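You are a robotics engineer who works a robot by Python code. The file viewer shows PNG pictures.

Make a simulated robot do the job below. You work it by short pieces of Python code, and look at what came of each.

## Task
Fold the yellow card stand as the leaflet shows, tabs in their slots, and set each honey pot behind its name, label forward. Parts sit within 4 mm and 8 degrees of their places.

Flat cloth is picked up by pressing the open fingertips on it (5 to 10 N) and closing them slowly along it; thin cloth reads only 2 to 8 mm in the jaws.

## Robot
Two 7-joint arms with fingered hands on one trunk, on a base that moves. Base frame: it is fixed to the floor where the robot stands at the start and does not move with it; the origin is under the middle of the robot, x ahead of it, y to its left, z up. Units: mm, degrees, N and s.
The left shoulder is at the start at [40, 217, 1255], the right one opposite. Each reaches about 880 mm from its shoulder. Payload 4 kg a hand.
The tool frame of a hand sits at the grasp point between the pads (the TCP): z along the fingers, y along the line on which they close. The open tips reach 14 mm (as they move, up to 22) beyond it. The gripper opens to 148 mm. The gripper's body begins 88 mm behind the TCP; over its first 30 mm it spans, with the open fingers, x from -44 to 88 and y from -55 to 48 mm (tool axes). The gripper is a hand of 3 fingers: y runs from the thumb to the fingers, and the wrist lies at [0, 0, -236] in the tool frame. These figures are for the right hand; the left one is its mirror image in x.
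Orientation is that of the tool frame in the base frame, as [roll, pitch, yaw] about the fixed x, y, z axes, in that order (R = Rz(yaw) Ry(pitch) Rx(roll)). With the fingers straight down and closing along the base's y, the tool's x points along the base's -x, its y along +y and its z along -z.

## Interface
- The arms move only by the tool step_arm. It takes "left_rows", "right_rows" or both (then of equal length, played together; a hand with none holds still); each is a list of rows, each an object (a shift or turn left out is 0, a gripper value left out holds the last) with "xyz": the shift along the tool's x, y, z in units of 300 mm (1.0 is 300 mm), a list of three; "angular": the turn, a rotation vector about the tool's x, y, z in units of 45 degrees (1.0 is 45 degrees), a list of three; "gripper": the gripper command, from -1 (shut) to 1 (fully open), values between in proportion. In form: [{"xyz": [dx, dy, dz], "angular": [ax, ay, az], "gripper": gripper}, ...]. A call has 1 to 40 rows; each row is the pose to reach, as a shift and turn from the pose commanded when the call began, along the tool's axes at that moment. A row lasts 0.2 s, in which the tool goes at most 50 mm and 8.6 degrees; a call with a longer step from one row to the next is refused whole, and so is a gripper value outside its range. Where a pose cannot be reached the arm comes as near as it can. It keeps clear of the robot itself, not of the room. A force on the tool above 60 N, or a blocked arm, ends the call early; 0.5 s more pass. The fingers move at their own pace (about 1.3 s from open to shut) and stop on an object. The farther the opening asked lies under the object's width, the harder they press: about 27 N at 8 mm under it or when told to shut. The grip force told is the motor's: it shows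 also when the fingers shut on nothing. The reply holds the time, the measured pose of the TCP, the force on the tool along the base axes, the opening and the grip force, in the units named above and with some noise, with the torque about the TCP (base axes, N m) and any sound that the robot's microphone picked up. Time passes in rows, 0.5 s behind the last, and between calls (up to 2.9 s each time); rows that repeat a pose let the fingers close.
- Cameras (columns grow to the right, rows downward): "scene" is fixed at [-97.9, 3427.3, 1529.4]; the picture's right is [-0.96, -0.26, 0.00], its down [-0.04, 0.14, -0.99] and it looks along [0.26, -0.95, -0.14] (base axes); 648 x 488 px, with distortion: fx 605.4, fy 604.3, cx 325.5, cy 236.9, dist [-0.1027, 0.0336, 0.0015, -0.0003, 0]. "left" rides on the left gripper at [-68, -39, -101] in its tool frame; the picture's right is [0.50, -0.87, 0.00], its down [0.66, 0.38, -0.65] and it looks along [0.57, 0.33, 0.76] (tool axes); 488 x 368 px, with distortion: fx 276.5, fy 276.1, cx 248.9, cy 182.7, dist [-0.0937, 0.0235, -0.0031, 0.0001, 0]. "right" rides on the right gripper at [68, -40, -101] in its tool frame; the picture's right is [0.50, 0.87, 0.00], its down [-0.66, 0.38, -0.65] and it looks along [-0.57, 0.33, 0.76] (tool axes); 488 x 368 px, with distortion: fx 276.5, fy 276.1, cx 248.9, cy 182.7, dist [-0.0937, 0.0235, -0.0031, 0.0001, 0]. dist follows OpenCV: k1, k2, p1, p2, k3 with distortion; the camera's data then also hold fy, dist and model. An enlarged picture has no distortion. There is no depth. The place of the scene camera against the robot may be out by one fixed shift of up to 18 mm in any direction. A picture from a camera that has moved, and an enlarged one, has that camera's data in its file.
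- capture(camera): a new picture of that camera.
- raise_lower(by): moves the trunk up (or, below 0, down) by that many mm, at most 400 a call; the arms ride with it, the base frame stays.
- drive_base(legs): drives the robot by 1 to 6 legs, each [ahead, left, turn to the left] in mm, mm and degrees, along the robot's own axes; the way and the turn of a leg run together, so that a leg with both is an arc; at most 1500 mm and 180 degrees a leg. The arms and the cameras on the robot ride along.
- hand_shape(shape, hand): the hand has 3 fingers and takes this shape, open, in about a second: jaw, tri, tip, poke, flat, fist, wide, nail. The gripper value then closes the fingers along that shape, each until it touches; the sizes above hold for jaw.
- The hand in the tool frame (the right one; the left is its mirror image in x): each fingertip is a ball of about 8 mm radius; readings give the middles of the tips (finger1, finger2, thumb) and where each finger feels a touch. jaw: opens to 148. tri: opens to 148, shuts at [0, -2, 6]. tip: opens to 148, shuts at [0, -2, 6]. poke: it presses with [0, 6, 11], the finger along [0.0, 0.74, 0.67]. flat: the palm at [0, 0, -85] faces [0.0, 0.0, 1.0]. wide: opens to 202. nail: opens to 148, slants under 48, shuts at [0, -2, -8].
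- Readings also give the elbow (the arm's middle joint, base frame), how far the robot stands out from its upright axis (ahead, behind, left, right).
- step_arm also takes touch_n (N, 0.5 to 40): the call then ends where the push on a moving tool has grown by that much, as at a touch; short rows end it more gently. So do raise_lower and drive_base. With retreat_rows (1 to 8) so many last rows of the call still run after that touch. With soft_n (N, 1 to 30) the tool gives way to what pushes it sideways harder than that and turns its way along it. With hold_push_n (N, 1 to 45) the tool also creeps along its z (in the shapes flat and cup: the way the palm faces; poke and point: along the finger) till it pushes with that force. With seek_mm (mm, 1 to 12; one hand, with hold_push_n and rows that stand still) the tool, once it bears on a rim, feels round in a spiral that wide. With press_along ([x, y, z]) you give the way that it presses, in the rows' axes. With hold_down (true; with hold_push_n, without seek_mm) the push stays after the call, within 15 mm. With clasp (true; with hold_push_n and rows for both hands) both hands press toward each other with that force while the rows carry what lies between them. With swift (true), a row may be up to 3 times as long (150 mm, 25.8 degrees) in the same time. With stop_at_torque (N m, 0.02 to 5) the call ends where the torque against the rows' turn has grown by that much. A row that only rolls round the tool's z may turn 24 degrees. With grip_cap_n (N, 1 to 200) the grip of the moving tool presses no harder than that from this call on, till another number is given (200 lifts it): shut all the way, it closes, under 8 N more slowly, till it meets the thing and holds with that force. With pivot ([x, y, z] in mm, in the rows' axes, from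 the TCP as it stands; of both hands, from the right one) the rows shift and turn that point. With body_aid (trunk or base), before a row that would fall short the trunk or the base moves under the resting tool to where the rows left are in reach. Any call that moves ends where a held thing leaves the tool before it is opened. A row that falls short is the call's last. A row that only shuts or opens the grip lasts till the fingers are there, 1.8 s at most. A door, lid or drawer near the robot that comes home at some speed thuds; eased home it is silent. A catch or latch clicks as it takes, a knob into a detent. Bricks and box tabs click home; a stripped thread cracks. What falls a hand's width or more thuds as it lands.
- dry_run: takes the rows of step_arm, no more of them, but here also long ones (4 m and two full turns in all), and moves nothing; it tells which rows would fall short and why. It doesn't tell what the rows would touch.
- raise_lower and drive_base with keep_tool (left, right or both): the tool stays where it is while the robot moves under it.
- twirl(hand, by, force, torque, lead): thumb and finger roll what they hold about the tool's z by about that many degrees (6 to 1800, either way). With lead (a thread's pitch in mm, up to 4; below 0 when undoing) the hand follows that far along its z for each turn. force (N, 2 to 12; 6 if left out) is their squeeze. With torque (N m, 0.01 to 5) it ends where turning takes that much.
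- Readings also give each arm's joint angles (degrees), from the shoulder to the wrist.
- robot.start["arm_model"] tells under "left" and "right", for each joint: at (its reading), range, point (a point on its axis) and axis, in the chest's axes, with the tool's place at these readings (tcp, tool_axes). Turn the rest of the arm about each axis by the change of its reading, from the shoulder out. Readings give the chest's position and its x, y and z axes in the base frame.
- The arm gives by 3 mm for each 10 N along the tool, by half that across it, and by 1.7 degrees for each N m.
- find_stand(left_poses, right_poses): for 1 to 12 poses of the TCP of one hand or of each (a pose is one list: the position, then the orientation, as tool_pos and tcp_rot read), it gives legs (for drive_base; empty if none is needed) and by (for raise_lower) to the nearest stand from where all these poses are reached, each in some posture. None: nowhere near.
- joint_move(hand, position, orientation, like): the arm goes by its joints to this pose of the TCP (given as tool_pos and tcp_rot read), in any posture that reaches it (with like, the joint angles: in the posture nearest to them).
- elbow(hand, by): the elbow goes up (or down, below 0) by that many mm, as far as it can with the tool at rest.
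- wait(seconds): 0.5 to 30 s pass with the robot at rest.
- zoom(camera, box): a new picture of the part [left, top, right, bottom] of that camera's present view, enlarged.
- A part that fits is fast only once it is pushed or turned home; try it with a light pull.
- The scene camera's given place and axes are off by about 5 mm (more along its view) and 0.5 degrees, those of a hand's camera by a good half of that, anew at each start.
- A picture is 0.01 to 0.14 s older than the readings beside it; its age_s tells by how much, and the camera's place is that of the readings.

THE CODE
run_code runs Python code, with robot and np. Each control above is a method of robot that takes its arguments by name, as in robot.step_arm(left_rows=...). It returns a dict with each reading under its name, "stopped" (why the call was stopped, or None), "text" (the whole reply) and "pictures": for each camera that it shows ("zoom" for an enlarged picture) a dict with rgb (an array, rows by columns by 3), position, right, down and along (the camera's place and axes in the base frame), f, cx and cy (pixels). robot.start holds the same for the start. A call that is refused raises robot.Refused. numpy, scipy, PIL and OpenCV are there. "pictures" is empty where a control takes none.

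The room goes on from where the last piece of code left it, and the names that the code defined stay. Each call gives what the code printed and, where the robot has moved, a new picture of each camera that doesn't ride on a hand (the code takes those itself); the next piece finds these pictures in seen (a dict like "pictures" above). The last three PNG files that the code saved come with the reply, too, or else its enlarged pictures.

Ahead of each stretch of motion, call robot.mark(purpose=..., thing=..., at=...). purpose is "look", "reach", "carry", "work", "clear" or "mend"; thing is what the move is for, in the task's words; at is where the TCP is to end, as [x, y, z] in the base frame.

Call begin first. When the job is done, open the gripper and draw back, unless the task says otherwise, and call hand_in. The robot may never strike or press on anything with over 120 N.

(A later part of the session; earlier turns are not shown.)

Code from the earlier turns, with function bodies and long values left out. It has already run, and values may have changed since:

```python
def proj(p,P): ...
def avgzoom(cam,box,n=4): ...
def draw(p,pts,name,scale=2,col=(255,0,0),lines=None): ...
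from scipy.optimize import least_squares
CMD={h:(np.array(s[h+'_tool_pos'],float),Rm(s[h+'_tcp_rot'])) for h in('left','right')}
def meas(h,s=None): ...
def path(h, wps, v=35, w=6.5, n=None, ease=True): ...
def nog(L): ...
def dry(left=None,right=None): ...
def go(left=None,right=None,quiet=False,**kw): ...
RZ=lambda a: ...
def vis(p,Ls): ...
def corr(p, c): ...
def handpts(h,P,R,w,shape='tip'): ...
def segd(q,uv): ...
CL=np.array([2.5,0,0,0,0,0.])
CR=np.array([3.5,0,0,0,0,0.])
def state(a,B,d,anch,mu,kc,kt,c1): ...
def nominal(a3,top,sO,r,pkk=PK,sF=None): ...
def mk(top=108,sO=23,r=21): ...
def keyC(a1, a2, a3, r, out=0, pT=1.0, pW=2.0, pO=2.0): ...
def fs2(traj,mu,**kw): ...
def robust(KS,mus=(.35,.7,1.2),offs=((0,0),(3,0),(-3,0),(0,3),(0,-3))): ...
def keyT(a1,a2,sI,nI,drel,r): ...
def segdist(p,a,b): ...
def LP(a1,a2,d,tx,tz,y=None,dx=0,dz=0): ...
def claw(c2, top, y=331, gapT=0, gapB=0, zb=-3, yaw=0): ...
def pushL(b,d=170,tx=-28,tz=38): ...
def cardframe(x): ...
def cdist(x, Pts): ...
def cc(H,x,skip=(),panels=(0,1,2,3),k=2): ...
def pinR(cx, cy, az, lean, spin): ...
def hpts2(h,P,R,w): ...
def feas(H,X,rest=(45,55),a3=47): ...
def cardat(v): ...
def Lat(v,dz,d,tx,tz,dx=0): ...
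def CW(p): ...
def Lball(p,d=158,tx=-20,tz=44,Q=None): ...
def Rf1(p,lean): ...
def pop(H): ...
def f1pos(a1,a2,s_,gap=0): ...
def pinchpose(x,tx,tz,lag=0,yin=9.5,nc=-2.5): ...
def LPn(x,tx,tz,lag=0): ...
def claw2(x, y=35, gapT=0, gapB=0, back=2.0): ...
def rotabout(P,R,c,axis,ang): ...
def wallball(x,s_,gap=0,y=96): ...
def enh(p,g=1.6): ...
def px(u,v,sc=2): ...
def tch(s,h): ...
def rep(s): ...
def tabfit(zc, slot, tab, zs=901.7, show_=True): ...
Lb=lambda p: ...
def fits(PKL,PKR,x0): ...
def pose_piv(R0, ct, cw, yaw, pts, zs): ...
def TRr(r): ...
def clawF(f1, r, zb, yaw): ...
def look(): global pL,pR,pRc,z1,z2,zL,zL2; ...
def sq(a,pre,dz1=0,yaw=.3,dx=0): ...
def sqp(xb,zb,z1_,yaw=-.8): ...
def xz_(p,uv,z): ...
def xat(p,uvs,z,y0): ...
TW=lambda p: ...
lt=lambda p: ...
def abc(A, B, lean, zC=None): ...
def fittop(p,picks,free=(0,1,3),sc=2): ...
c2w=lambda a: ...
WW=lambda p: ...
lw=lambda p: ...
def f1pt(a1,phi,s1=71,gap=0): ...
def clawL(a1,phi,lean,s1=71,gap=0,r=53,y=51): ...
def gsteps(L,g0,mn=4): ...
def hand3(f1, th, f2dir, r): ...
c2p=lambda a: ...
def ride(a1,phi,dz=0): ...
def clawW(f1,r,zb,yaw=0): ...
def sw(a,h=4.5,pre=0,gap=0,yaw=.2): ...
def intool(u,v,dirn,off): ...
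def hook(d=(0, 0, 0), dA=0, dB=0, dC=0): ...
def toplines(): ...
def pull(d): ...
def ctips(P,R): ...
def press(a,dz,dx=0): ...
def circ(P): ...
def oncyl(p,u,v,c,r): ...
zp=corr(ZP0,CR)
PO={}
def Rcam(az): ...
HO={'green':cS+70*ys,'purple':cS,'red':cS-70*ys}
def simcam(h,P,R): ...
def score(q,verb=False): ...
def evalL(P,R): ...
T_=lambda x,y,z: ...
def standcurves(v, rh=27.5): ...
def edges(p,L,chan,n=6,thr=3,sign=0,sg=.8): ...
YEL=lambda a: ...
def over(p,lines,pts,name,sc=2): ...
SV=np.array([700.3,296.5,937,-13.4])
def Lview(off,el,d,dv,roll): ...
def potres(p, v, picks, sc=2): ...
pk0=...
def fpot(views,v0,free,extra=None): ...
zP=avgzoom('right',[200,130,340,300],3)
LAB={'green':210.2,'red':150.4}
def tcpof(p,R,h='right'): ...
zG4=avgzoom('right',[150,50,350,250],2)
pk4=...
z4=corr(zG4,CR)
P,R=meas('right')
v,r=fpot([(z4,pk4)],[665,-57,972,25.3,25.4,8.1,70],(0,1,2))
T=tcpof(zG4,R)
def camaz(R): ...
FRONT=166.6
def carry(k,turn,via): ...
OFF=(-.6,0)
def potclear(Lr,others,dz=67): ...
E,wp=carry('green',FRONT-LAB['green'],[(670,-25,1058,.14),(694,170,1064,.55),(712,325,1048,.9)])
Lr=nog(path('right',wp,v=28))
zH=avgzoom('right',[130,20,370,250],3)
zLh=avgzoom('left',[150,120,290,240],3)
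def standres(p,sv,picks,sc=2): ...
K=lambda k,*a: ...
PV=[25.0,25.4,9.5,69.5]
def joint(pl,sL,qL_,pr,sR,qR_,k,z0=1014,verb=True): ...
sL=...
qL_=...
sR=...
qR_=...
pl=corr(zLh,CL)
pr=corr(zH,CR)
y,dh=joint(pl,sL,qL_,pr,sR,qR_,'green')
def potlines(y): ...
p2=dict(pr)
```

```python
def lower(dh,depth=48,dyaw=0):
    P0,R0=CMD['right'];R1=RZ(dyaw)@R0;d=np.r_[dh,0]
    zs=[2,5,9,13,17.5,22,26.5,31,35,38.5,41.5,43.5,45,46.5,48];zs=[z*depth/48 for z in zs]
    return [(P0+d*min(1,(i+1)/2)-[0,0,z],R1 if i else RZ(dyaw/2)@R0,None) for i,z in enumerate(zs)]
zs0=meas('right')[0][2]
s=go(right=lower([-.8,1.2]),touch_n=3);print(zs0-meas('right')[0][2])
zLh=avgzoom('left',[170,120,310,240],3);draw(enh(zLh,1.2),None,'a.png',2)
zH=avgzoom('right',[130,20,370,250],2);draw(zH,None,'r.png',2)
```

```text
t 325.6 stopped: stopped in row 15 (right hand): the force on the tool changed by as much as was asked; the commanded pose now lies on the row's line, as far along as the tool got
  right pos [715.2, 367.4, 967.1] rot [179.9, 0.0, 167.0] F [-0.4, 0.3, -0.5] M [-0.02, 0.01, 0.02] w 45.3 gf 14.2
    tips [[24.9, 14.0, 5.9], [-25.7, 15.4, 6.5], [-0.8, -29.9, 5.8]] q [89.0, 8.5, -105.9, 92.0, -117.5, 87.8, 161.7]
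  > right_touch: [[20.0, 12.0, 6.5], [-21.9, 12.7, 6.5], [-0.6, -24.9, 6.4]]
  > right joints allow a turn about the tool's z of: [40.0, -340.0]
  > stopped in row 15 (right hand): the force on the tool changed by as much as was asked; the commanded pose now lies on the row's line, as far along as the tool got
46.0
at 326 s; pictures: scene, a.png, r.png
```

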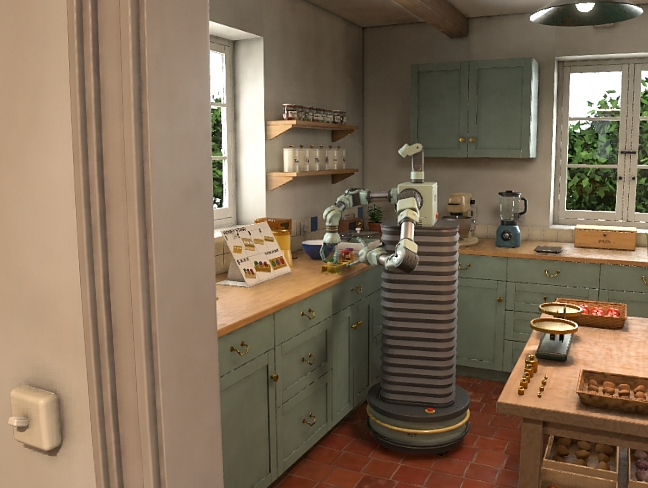

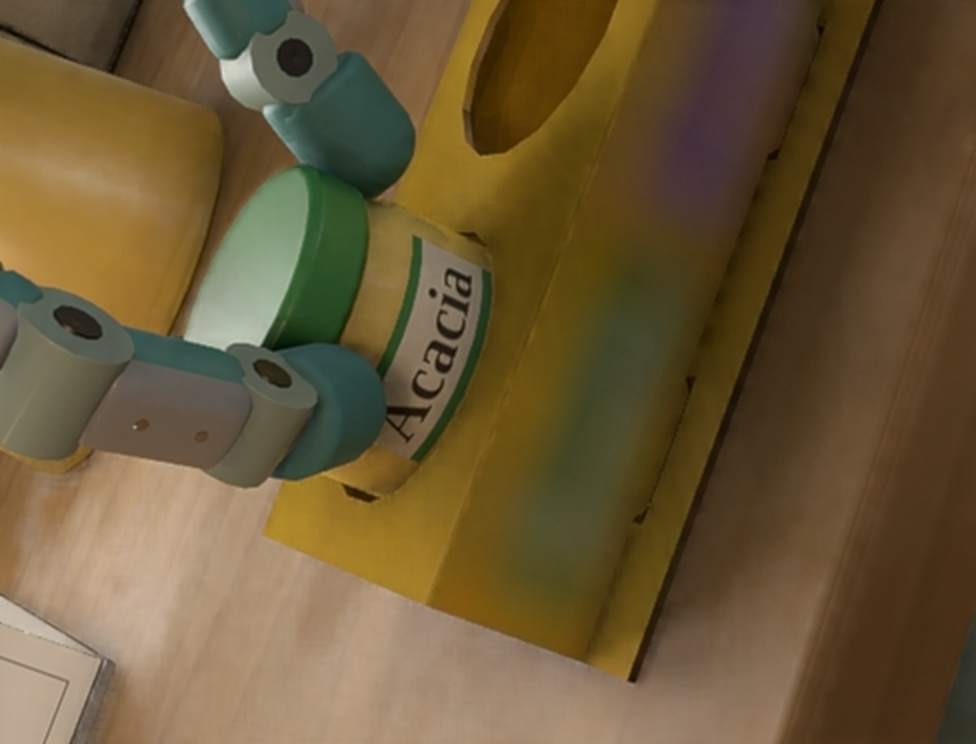

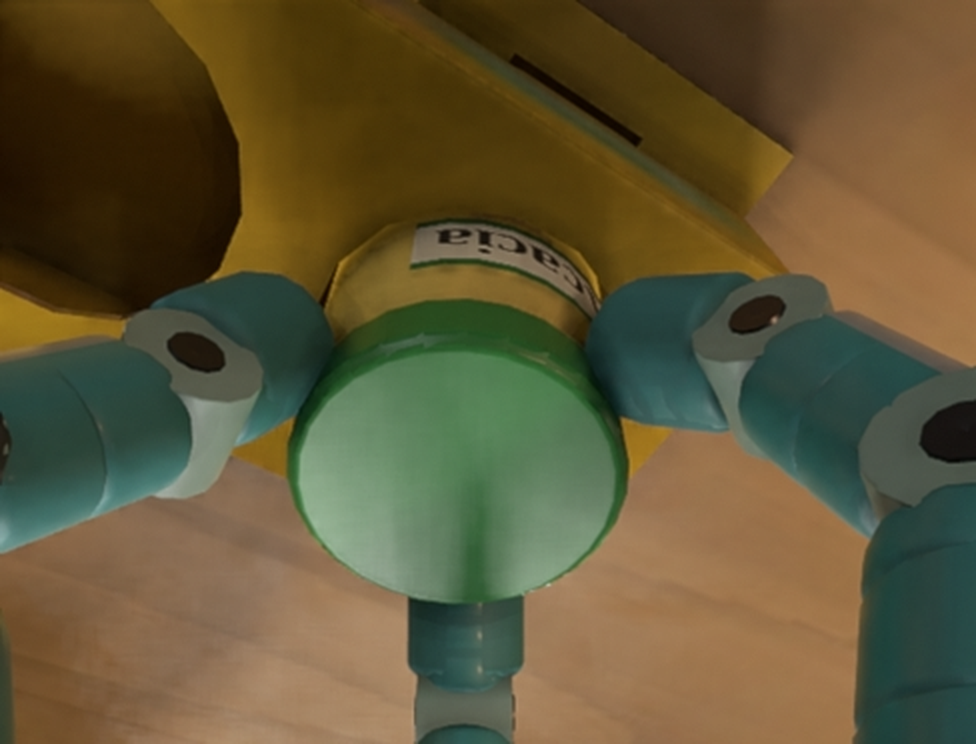

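```python
zpp=corr(zP,CR);PF=[972.5,24.9,25.5,9.5,70]
pkP=K('top',(450,484),(490,474),(530,445),(552,405),(278,395))+K('low',(410,266),(350,277),(470,274),(310,302),(520,303))+K('side',(533,170),(543,260),(287,250))
pkP0=K('top',(358,530),(385,582),(455,603),(520,582),(546,535))+K('low',(455,447),(400,461),(510,465))+K('side',(375,410),(385,360),(553,400),(551,470))+K('bot',(470,313),(420,325),(525,330))
pkR=K('top',(481,625),(510,660),(590,682),(660,665),(705,610))+K('low',(595,522),(530,533),(655,535))+K('side',(668,410),(680,455),(472,500))+K('bot',(575,327),(630,343))
pkR0=K('top',(631,645),(655,690),(720,708),(783,688),(807,640))+K('low',(718,566),(665,580),(775,583))+K('side',(633,500),(631,580),(801,490))+K('bot',(718,430),(670,441),(770,445))
for k,a,b,l1,l0 in(('purple',pkP,pkP0,((372,175),(372,234)),((383,410),(378,445))),('red',pkR,pkR0,((664,452),(672,503)),((741,503),(742,541)))):
    va,r=fpot([(zpp,a)],[*PO[k],*PF],(0,1));vb,r2_=fpot([(zp,b)],[*PO[k],*PF],(0,1));print(k,va[:2].round(1),r.std().round(2),vb[:2].round(1),r2_.std().round(2))
    print('  edge',[oncyl(zpp,*px(*c),va[:2],25.6) for c in l1],[oncyl(zp,*px(*c),vb[:2],25.6) for c in l0])
print('green in start view',fpot([(zp,pk0)],[*PO['green'],*PF],(0,1))[0][:2].round(1))
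```

```text
purple [699.8  21.4] 0.32 [700.1  22.2] 0.46
  edge [(259.6, 937.0, np.True_), (259.0, 953.8, np.True_)] [(263.4, 936.4, np.True_), (262.0, 951.4, np.True_)]
red [701.1 106.2] 0.53 [701.8 106.9] 0.48
  edge [(194.3, 938.3, np.True_), (197.2, 953.2, np.True_)] [(196.0, 937.2, np.True_), (196.7, 952.8, np.True_)]
green in start view [664.5 -57.5]
at 326 s; pictures: none, as the robot has not moved
```

```python
PO['purple']=np.array([701.8,22.9]);PO['red']=np.array([703.5,107.6]);LAB['purple']=306.;LAB['red']=150.5
CMD['right']=(np.array([715.1,366.4,966.3]),Rcam(-162.6));P0,R0=CMD['right']
L1=[(P0,R0,68),(P0+[0,0,5],R0,72),(P0+[0,0,18],Rcam(-161),None),(P0+[0,-2,36],Rcam(-157),None)]
sv=CMD['right'];CMD['right']=L1[-1][:2];GP=np.r_[PO['purple'],970.5]
L2=nog(path('right',[(np.array([712,310,1026.]),Rcam(-132)),(np.array([706,170,1034.]),Rcam(-78)),(GP+[0,22,52],Rcam(-30)),(GP+[0,1,30],Rcam(-21)),(GP+[0,0,12],Rcam(-20)),(GP,Rcam(-20))],v=14*2,w=6.8));CMD['right']=sv
print(len(L2));print([np.round(a[0]).tolist()+[round(camaz(a[1]))] for a in L2[-7:]])
def fingclear(L,cs_):
    m=1e9
    for P,R,_ in L:
        H=handpts('right',P,R,72)
        for c in cs_:
            a=np.linalg.norm(H[1][:,:2]-c[:2],axis=1)-25.5;b=H[1][:,2]-972.5;m=min(m,(np.hypot(np.maximum(a,0),np.maximum(b,0))-H[2]).min())
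    return round(m,1)
print(fingclear(L1+L2,[HO['green']]),fingclear(L2,[PO['purple']]),fingclear(L2,[PO['red']]));t=dry(right=L1+L2)
```

```text
25
[[702.0, 78.0, 1028.0, -43], [702.0, 64.0, 1026.0, -38], [702.0, 51.0, 1024.0, -32], [702.0, 38.0, 1019.0, -27], [702.0, 26.0, 1006.0, -23], [702.0, 23.0, 989.0, -20], [702.0, 23.0, 970.0, -20]]
9.6 11.0 30.1
every row is in reach
right fingertips at the last pose, as now bent (base frame): [[707.0, -5.0, 964.0], [674.0, 33.0, 964.0], [725.0, 42.0, 964.0]]
at 326 s; pictures: scene
```

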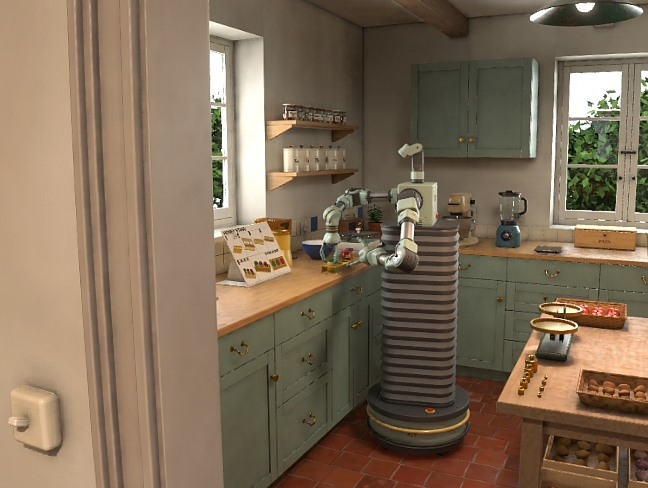

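```python
L1=[(P0,R0,72),(P0+[0,0,5],R0,None),(P0+[0,0,18],Rcam(-161),None),(P0+[0,-2,36],Rcam(-157),None)]
L2=L2[:-2]+[(GP+[0,.3,z],Rcam(a),None) for z,a in((22,-20.7),(11,-20),(3.5,-20))]+[(GP,Rcam(-20),None)]
robot.mark(purpose='clear',thing='honey pot Acacia (green)',at=[float(a) for a in L1[-1][0]])
s=go(right=L1,quiet=True);print(s['stopped'],s['right_grip_width'],s['right_wrist_force'])
if not s['stopped'] and s['right_grip_width']>66:
    robot.mark(purpose='reach',thing='honey pot Lavande (purple)',at=[float(a) for a in GP])
    s=go(right=L2);print((CMD['right'][0]-meas('right')[0]).round(1),camaz(meas('right')[1]))
    zQ=avgzoom('right',[150,50,350,250],3);draw(enh(zQ,1.2),None,'r.png',2)
    zLh=avgzoom('left',[170,100,330,240],3);draw(enh(zLh,1.2),None,'a.png',2)
```

```text
None 71.6 [-0.2, 0.2, -1.3]
t 334.2 stopped: None
  right pos [701.1, 21.4, 970.1] rot [-179.9, 0.1, -50.4] F [-0.2, -0.5, 0.0] M [0.0, -0.01, -0.01] w 71.6 gf 0.1
    tips [[37.8, 22.2, 5.5], [-37.6, 22.8, 6.0], [0.1, -43.1, 6.1]] q [101.9, 54.9, -124.2, 108.5, -112.6, 76.3, -8.7]
  > right joints allow a turn about the tool's z of: [190.0, -160.0]
[0.7 1.5 0.4] -19.934499947579056
at 334 s; pictures: scene, r.png, a.png
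```

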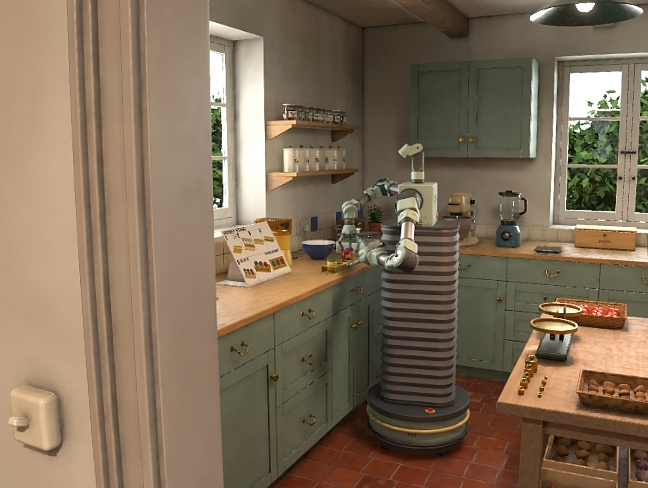

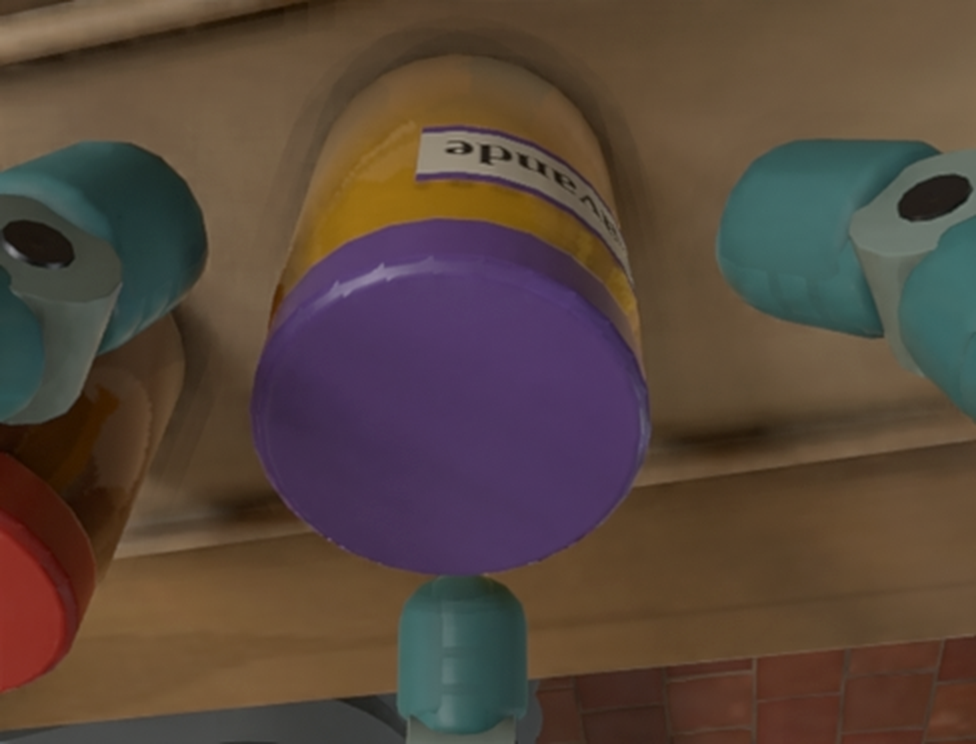

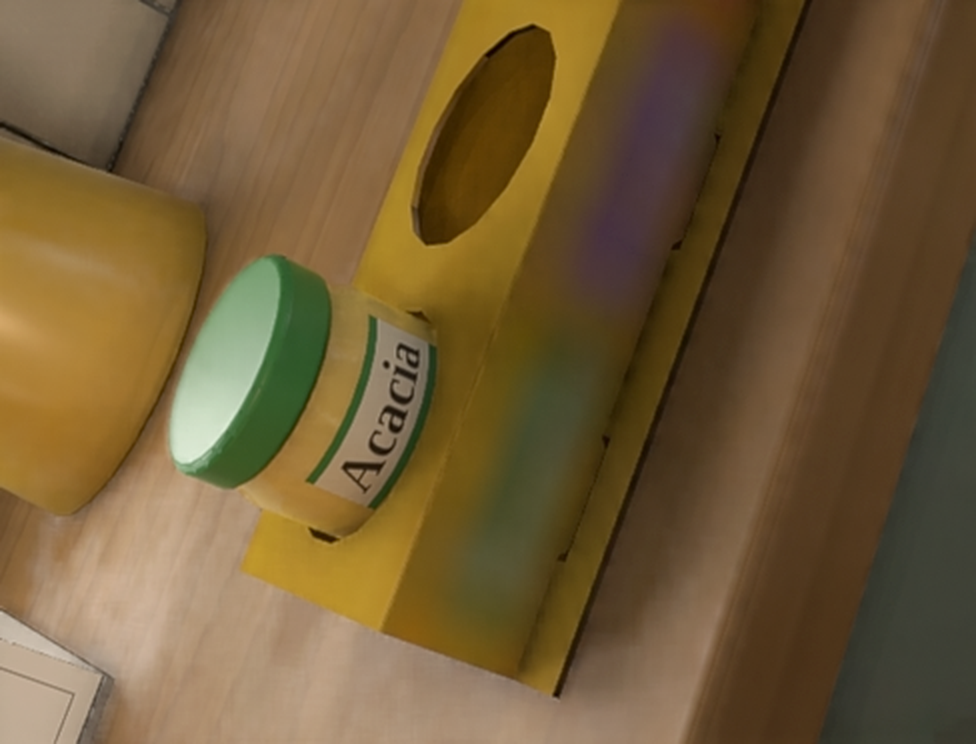

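```python
zq=corr(zQ,CR);P,R=meas('right');T=tcpof(zQ,R)
pk5=K('top',(251,410),(263,478),(310,532),(380,566),(450,575),(525,565),(592,528),(637,476),(650,415))+K('low',(455,218),(385,228),(525,231),(318,264))+K('side',(290,260),(313,183),(630,270),(610,183))+K('bot',(455,54),(395,68),(520,67))
v,r=fpot([(zq,pk5)],[*PO['purple'],972,25.3,25.4,8.1,70],(0,1,2));tl=R.T@(v[:3]-T);print(v.round(1),r.std().round(2),'tool',tl.round(1),'(green in grasp: 1.4,-1.3,-2.6)')
e=[oncyl(zq,*px(*a),v[:2],25.5) for a in((422,129),(415,180))];print(e)
d=R@np.array([tl[0]-1.9,tl[1]+1.3,0]);print(d.round(1))
P0,R0=CMD['right'];Lr=[(P0+d*.6,R0,64),(P0+d,R0,56),(P0+d,R0,0),(P0+d,R0,0)]
if np.linalg.norm(d)<5:
    s=go(right=Lr,grip_cap_n=14);print(circ(s['right_fingertips']))
    zQ2=avgzoom('right',[150,50,350,250],2);draw(enh(zQ2,1.2),None,'r.png',2)
```

```text
[703.8  20.4 973.5  25.3  25.4   8.1  70. ] 0.3 tool [ 1.9 -2.  -2.3] (green in grasp: 1.4,-1.3,-2.6)
[(349.3, 937.9, np.True_), (349.6, 954.3, np.True_)]
[0.6 0.5 0. ]
t 336.4 stopped: None
  right pos [702.9, 25.2, 971.4] rot [180.0, 0.1, -50.4] F [-1.2, -0.1, -0.2] M [-0.01, -0.01, 0.0] w 44.6 gf 14.2
    tips [[26.2, 14.7, 5.3], [-25.8, 14.9, 5.3], [-0.5, -28.4, 6.1]] q [101.7, 54.6, -124.1, 108.3, -112.5, 76.3, -8.6]
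  > left_mean force: [0.21, -0.02, -0.1]
  > right_mean force: [-0.6, -0.63, -0.01]
  > right_touch: [[21.8, 13.0, 5.9], [-21.3, 12.5, 6.2], [0.3, -23.9, 6.2]]
  > right joints allow a turn about the tool's z of: [190.0, -160.0]
(array([0.15, 1.02]), np.float64(29.426490952469784))
at 336 s; pictures: scene, r.png
```

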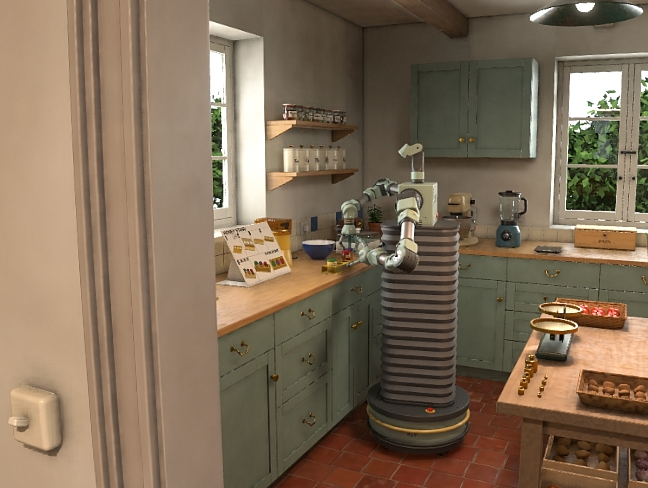

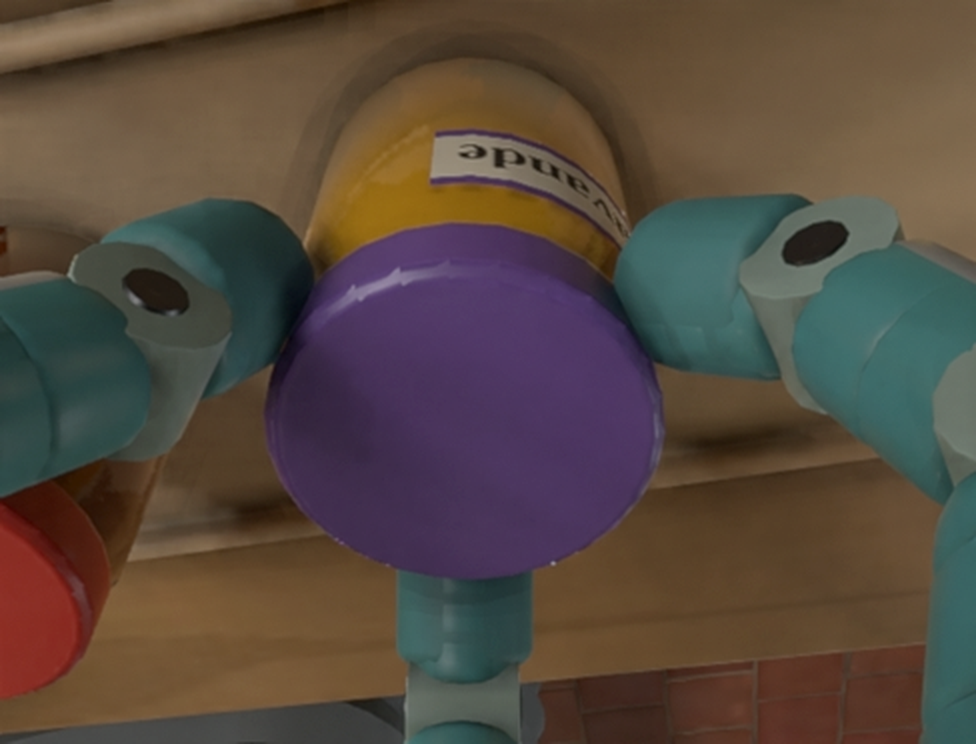

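```python
LAB['purple']=304.;OFF=(.2,.9);HC=np.array([-.9,1.5,0])
P0,R0=CMD['right'];turn=166.5-LAB['purple'];Rt=lambda f:RZ(turn*f)@R0;E=HO['purple']+HC+[0,0,1012]-Rt(1)@np.array([*OFF,0])
wp=[(P0+[0,0,14],Rt(.01)),(P0+[0,0,55],Rt(.12)),(np.array([702,52,1056.]),Rt(.27)),(np.array([701,160,1062.]),Rt(.6)),(np.array([700,262,1048.]),Rt(.88)),(E+[0,-5,14],Rt(.985)),(E,Rt(1))]
Lr=nog(path('right',wp,v=20,w=6.8));print(len(Lr),E.round(1),potclear(Lr,[PO['red'],HO['green']]),fingclear(Lr,[HO['green'],PO['red']]))
t=dry(right=Lr)
if t.startswith('every') and potclear(Lr,[PO['red']])>10:
    robot.mark(purpose='carry',thing='honey pot Lavande (purple)',at=[float(E[0]),float(E[1]),967.])
    s=go(right=Lr+[Lr[-1]]*2);print((CMD['right'][0]-meas('right')[0]).round(1),camaz(meas('right')[1]))
    zH=avgzoom('right',[130,20,370,250],3);draw(enh(zH,1.2),None,'r.png',2)
    zLh=avgzoom('left',[175,55,315,175],3);draw(enh(zLh,1.2),None,'a.png',2)
```

```text
25 [ 699.5  297.1 1012. ] 14.0 31.9
every row is in reach
right fingertips at the last pose, as now bent (base frame): [[676.0, 315.0, 1006.0], [728.0, 308.0, 1006.0], [696.0, 268.0, 1006.0]]
t 342.7 stopped: None
  right pos [700.3, 296.0, 1012.6] rot [179.9, 0.2, 172.1] F [-0.7, 0.1, -2.1] M [-0.02, 0.04, 0.01] w 44.3 gf 14.0
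    tips [[26.2, 14.7, 5.3], [-25.8, 14.9, 5.3], [0.9, -30.6, 5.9]] q [90.5, 21.0, -99.5, 105.6, -121.9, 96.9, 153.7]
  > left_mean force: [-0.16, -0.03, 0.01]
  > right_mean force: [0.33, -0.05, -2.15]
  > right_touch: [[22.2, 12.1, 5.6], [-21.2, 11.1, 6.1], [-0.1, -23.9, 6.0]]
  > right joints allow a turn about the tool's z of: [50.0, -330.0]
[-0.8  1.1 -0.6] -157.43425093417036
at 343 s; pictures: scene, r.png, a.png
```

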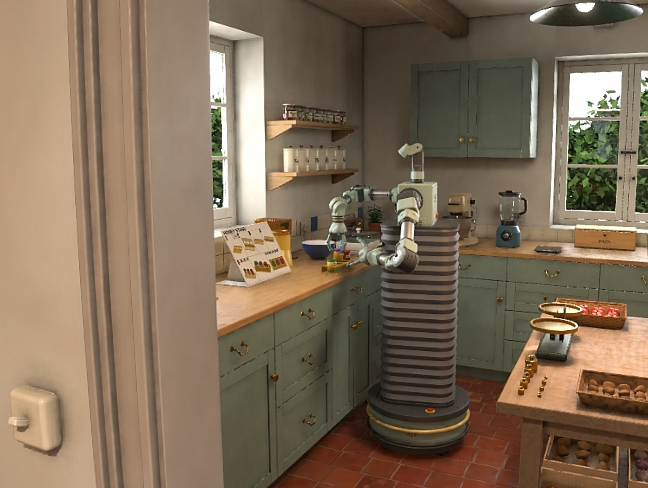

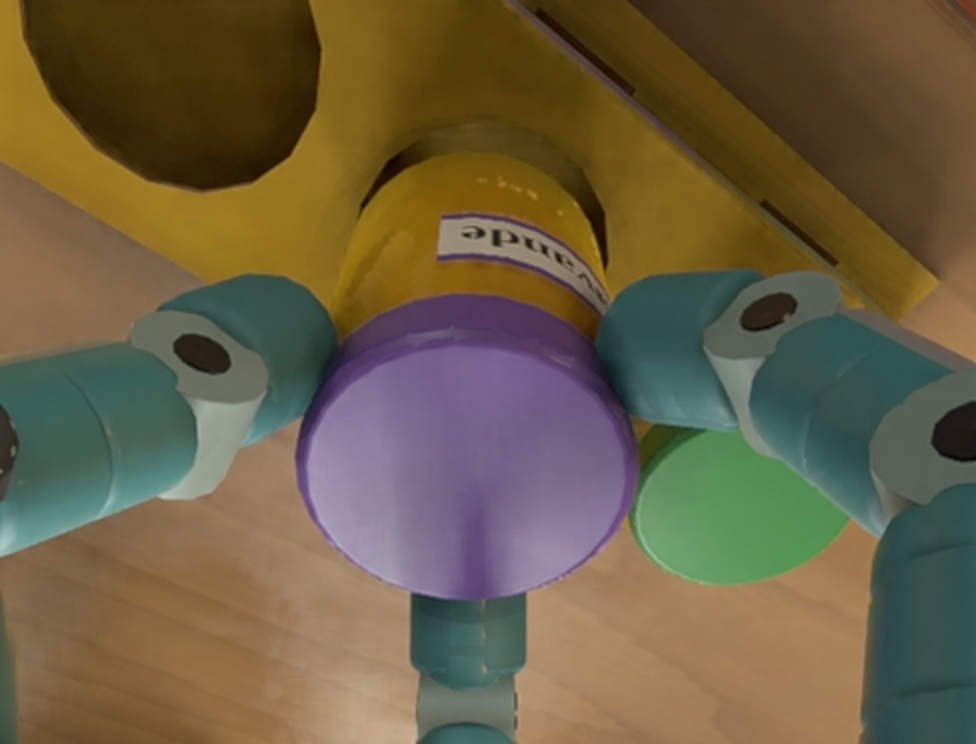

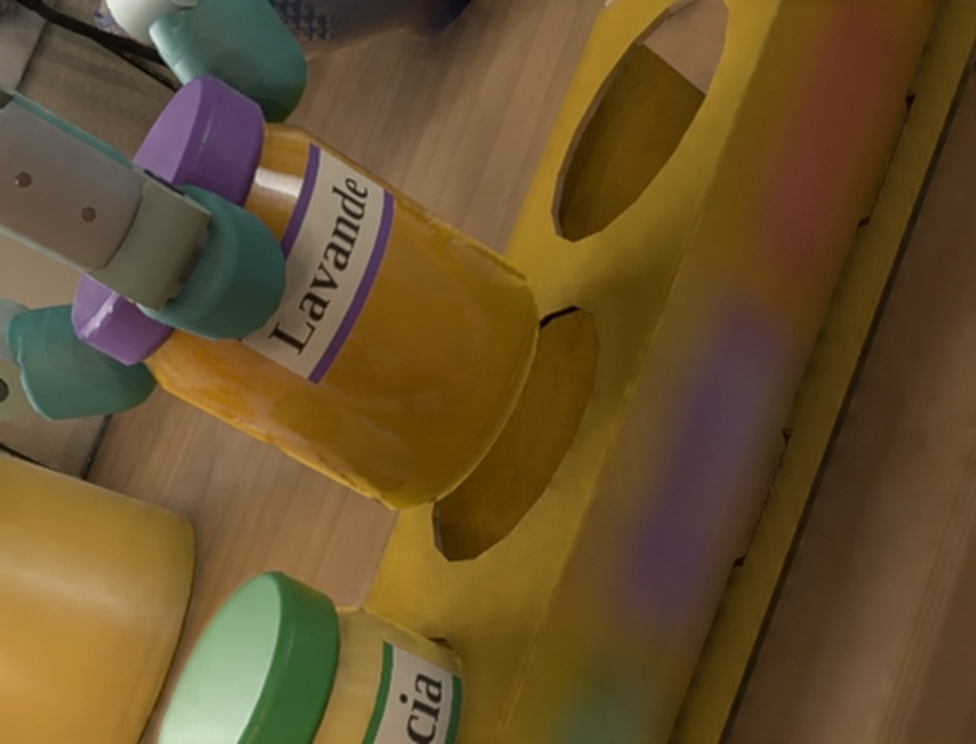

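```python
sL=K('hM',(432,513),(435,543),(447,560),(470,560),(498,543),(530,510),(562,462),(587,410),(598,355),(594,320),(577,306),(555,312))+K('hR',(552,207),(557,232),(573,241),(598,231),(632,202),(672,155),(704,100),(724,45),(722,0),(561,165),(595,95),(640,38))+K('c3',(690,245),(628,408),(545,615),(779,0))+K('c2',(505,250),(603,10),(366,600),(398,515))
qL_=K('side',(350,165),(480,245),(200,408),(340,485))+K('bot',(537,340),(518,405),(475,468))+K('top',(134,157),(160,115),(78,285))+K('low',(264,130),(258,165),(245,203))
sR=K('hM',(361,205),(385,165),(420,140),(465,123),(510,125),(550,143),(585,172),(604,212),(606,255))+K('hR',(22,20),(40,75),(78,130),(115,162),(155,183),(203,191),(250,183),(293,155),(316,108),(321,52),(309,0))+K('c2',(0,160),(205,282))+K('c3',(503,0),(700,165))
qR_=K('top',(296,460),(307,515),(346,561),(408,591),(468,600),(533,590),(588,559),(626,512),(638,462))+K('low',(470,293),(408,304),(538,308))+K('side',(341,280),(353,240),(608,280),(600,245))+K('bot',(475,152),(420,163),(535,166))
pl=corr(zLh,CL);pr=corr(zH,CR);y,dh=joint(pl,sL,qL_,pr,sR,qR_,'purple')
print('label',[oncyl(pl,*px(*a),y[4:6],25.6) for a in((311,143),(394,196),(317,383),(243,341))],'front',180+y[3])
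over(pl,list(standcurves(y[:4]).values())+potlines(y),[],'a.png');p2=dict(pr);p2['position']=pr['position']+y[7:10];over(p2,list(standcurves(y[:4]).values())+potlines(y),[],'r.png')
```

```text
stand [700.1 298.4 936.9 -13.3] pot [ 700.6  297.  1018.8] Rcam shift [2.9 1.  3.1] shape [24.7 25.6 11.9 72.4] rms 0.43 hole - pot [-0.5  1.4] bottom over top 9.5
label [(215.8, 998.5, np.True_), (216.5, 981.4, np.True_), (123.0, 982.0, np.True_), (123.0, 996.5, np.True_)] front 166.66629810572567
at 343 s; pictures: a.png, r.png
```

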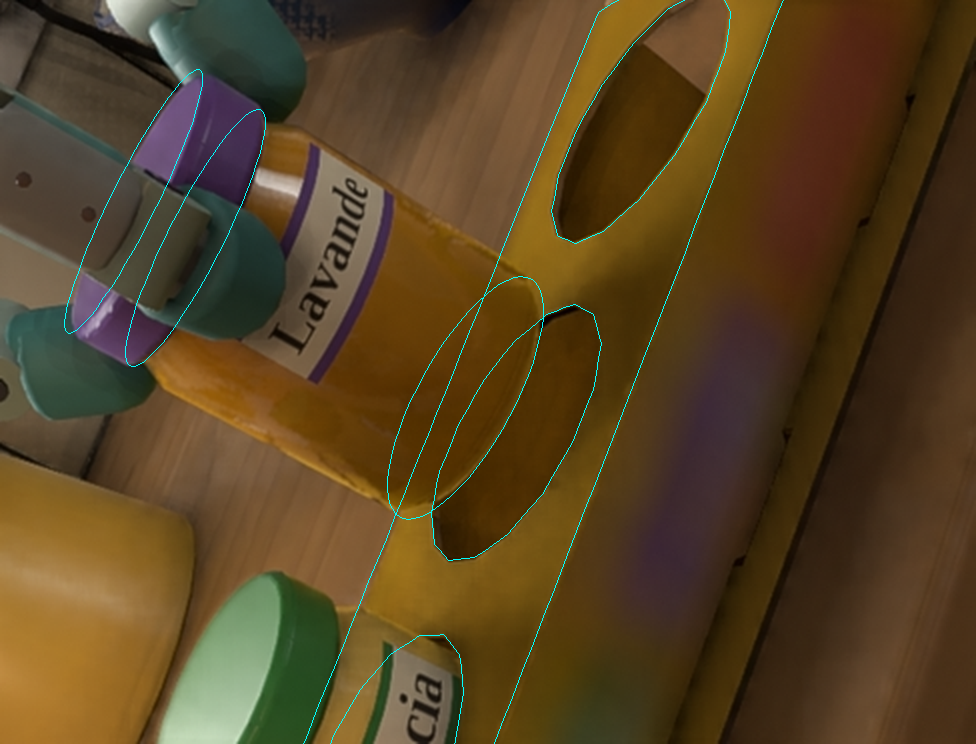

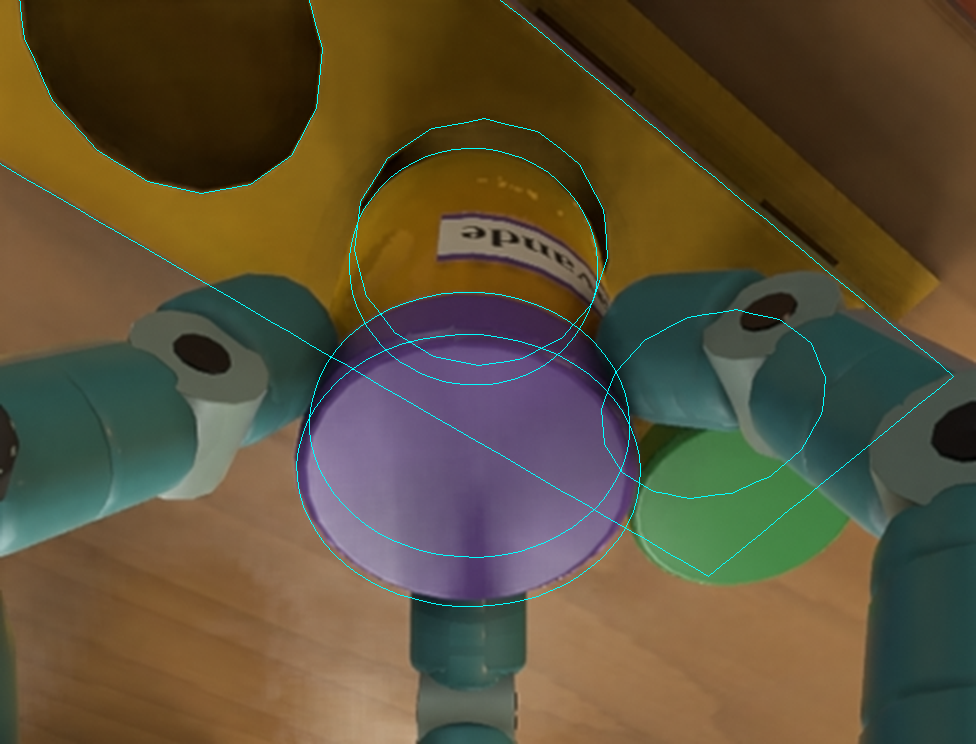

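```python
print([oncyl(p2,*px(*a),y[4:6],25.6) for a in((441,216),(437,260))])
zs0=meas('right')[0][2];Lr=lower([-.2,1.3],48,-1.8);Pend=Lr[-1]
s=go(right=Lr,touch_n=3);print(zs0-meas('right')[0][2])
zLh=avgzoom('left',[190,60,350,200],3);draw(enh(zLh,1.2),None,'a.png',2)
```

```text
[(212.6, 980.8, np.True_), (212.5, 997.4, np.True_)]
t 346.5 stopped: stopped in row 15 (right hand): the force on the tool changed by as much as was asked; the commanded pose now lies on the row's line, as far along as the tool got
  right pos [700.7, 297.5, 967.7] rot [-180.0, 0.0, 170.3] F [-0.3, 0.8, -1.6] M [0.01, -0.04, 0.0] w 44.3 gf 14.1
    tips [[26.2, 16.4, 5.3], [-25.8, 14.9, 5.3], [-0.1, -28.9, 6.2]] q [85.4, 20.2, -101.2, 103.4, -125.7, 94.0, 156.3]
  > right_touch: [[20.4, 12.1, 5.6], [-21.4, 13.0, 5.0], [0.8, -23.3, 6.3]]
  > right joints allow a turn about the tool's z of: [40.0, -340.0]
  > stopped in row 15 (right hand): the force on the tool changed by as much as was asked; the commanded pose now lies on the row's line, as far along as the tool got
44.89999999999998
at 346 s; pictures: scene, a.png
```

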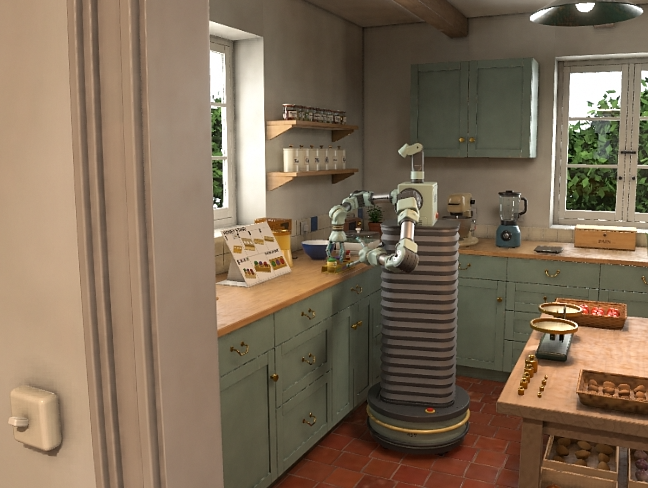

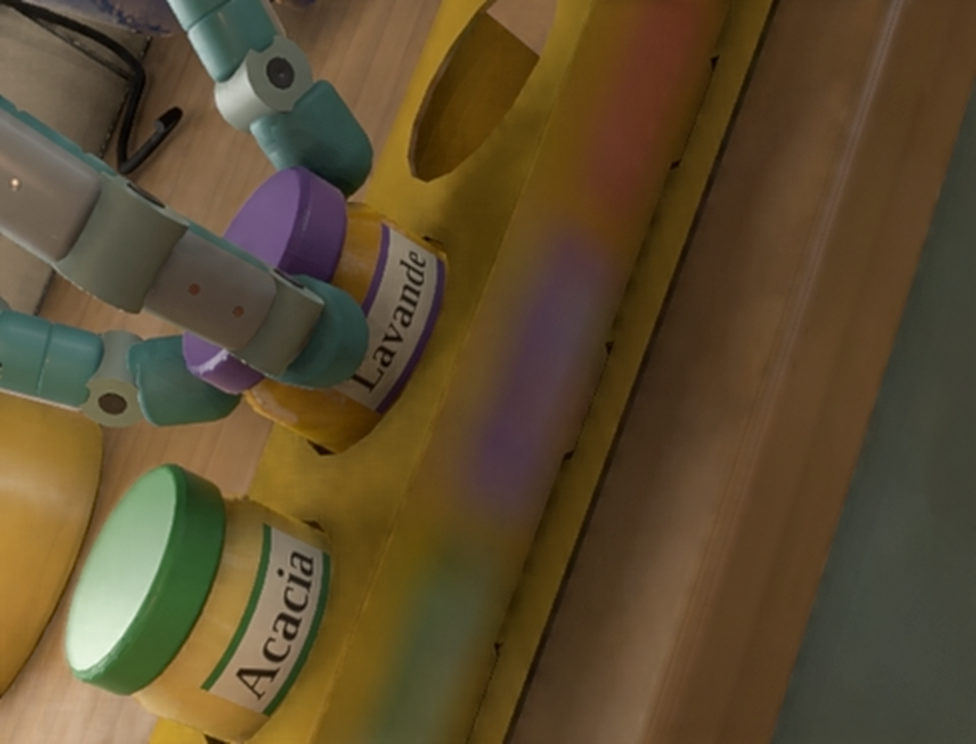

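```python
CMD['right']=(np.array([699.6,298.2,966.3]),Pend[1]);P0,R0=CMD['right'];a0=camaz(R0)
L1=[(P0,R0,72),(P0+[0,0,5],R0,None),(P0+[0,0,18],R0,None),(P0+[0,-2,36],Rcam(a0-1),None)]
sv=CMD['right'];CMD['right']=L1[-1][:2];GP=np.r_[PO['red']+[0,.5],970.5];aR=-175.5
L2=[(np.array([700+i*.45,y_,z_]),Rcam(a0+(aR-a0)*f),None) for i,(y_,z_,f) in enumerate(((287,1014,.12),(266,1021,.25),(236,1024,.4),(200,1025,.55),(165,1023,.7),(136,1019,.83),(117,1012,.93),(109.5,1002,1)))]+[(GP+[0,0,z],Rcam(aR),None) for z in(20,10,3,0)]
CMD['right']=sv
print(fingclear(L1+L2,[HO['purple']+HC,HO['green']+HC]),fingclear(L2,[PO['red']]));t=dry(right=L1+L2)
if t.startswith('every'):
    robot.mark(purpose='clear',thing='honey pot Lavande (purple)',at=[float(a) for a in L1[-1][0]])
    s=go(right=L1,quiet=True);print(s['stopped'],s['right_grip_width'],s['right_wrist_force'])
    if not s['stopped'] and s['right_grip_width']>66:
        robot.mark(purpose='reach',thing='honey pot Châtaignier (red)',at=[float(a) for a in GP])
        s=go(right=L2);print((CMD['right'][0]-meas('right')[0]).round(1),camaz(meas('right')[1]))
        zQ=avgzoom('right',[150,50,350,250],3);draw(enh(zQ,1.2),None,'r.png',2)
        zLh=avgzoom('left',[170,20,370,240],3);draw(enh(zLh,1.2),None,'a.png',2)
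```

```text
10.8 10.6
every row is in reach
right fingertips at the last pose, as now bent (base frame): [[687.0, 134.0, 966.0], [733.0, 110.0, 965.0], [691.0, 82.0, 965.0]]
None 71.2 [-0.5, 0.1, -0.6]
t 352.1 stopped: None
  right pos [702.6, 106.4, 972.8] rot [179.9, -0.1, 154.3] F [1.1, 0.5, 0.0] M [-0.01, 0.01, 0.04] w 71.2 gf 0.1
    tips [[38.0, 22.4, 6.2], [-38.7, 22.0, 6.4], [-0.5, -44.8, 5.3]] q [85.7, 48.1, -101.4, 111.2, -125.6, 92.2, 153.1]
  > right joints allow a turn about the tool's z of: [50.0, -330.0]
[ 0.9  1.7 -2.3] -175.23449994757902
at 352 s; pictures: scene, r.png, a.png
```

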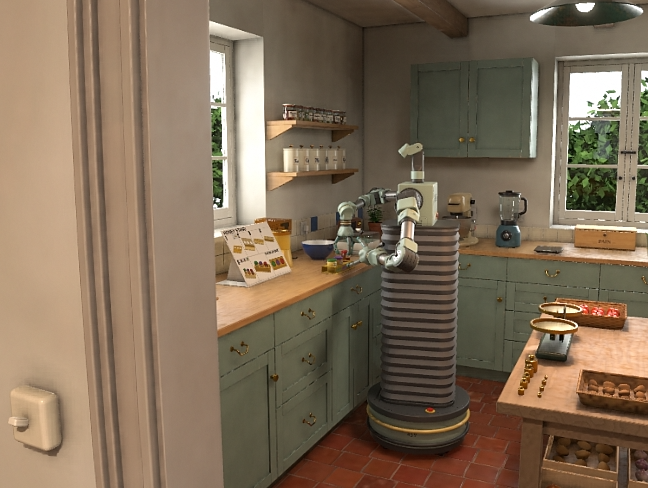

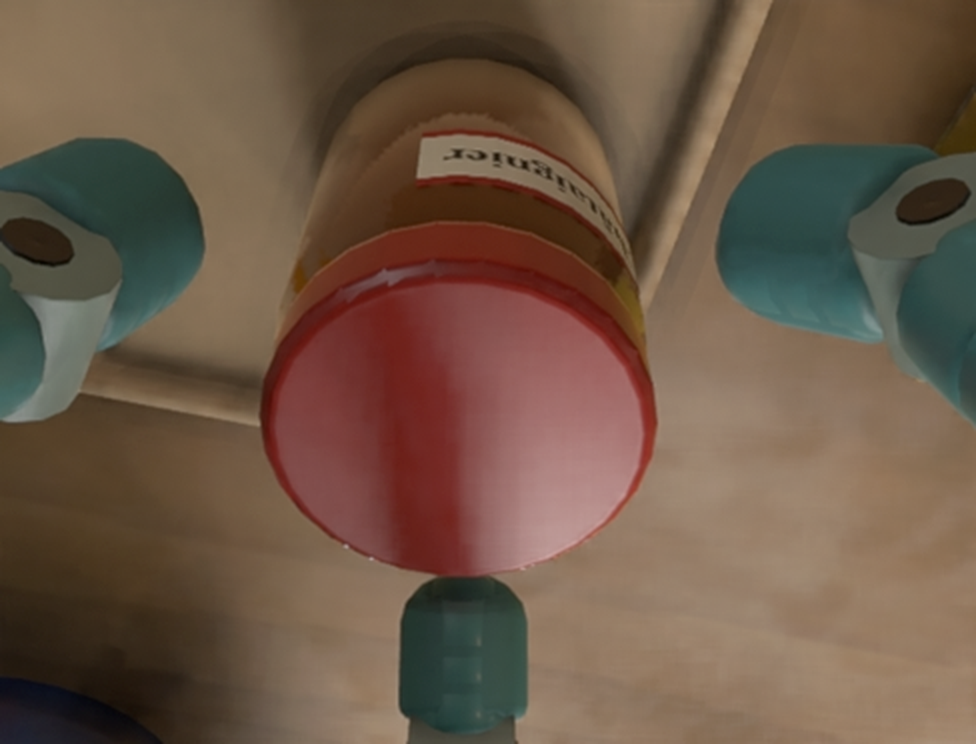

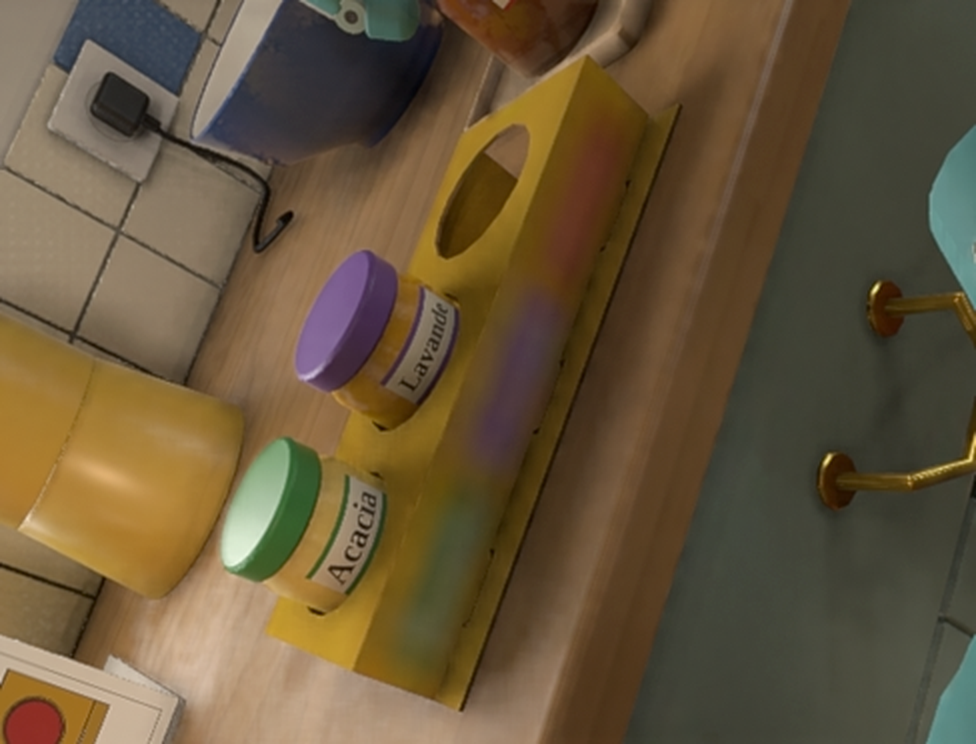

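```python
P0,R0=CMD['right']
s=go(right=[(P0,R0,0),(P0,R0,0)],grip_cap_n=14);print(circ(s['right_fingertips']),circ([t for t in eval(s['text'].split('right_touch:')[1].split('\n')[0])]))
zQ2=avgzoom('right',[150,50,350,250],3);draw(enh(zQ2,1.2),None,'r.png',2)
```

```text
t 354.3 stopped: None
  right pos [702.5, 108.5, 970.3] rot [179.9, -0.1, 154.3] F [-0.6, 0.1, 0.6] M [0.01, 0.0, 0.04] w 45.1 gf 13.9
    tips [[25.4, 14.6, 4.4], [-25.9, 16.7, 6.1], [0.1, -29.9, 5.7]] q [85.6, 47.8, -101.4, 111.0, -125.6, 92.2, 153.1]
  > left_mean force: [0.02, -0.1, 0.18]
  > right_mean force: [0.07, -0.24, 0.2]
  > right_touch: [[21.9, 12.5, 4.6], [-22.5, 13.7, 6.4], [-0.3, -24.4, 5.9]]
  > right joints allow a turn about the tool's z of: [50.0, -330.0]
(array([-0.89,  0.1 ]), np.float64(30.019060068198428)) (array([-0.63,  0.93]), np.float64(25.328137215052234))
at 354 s; pictures: scene, r.png
```

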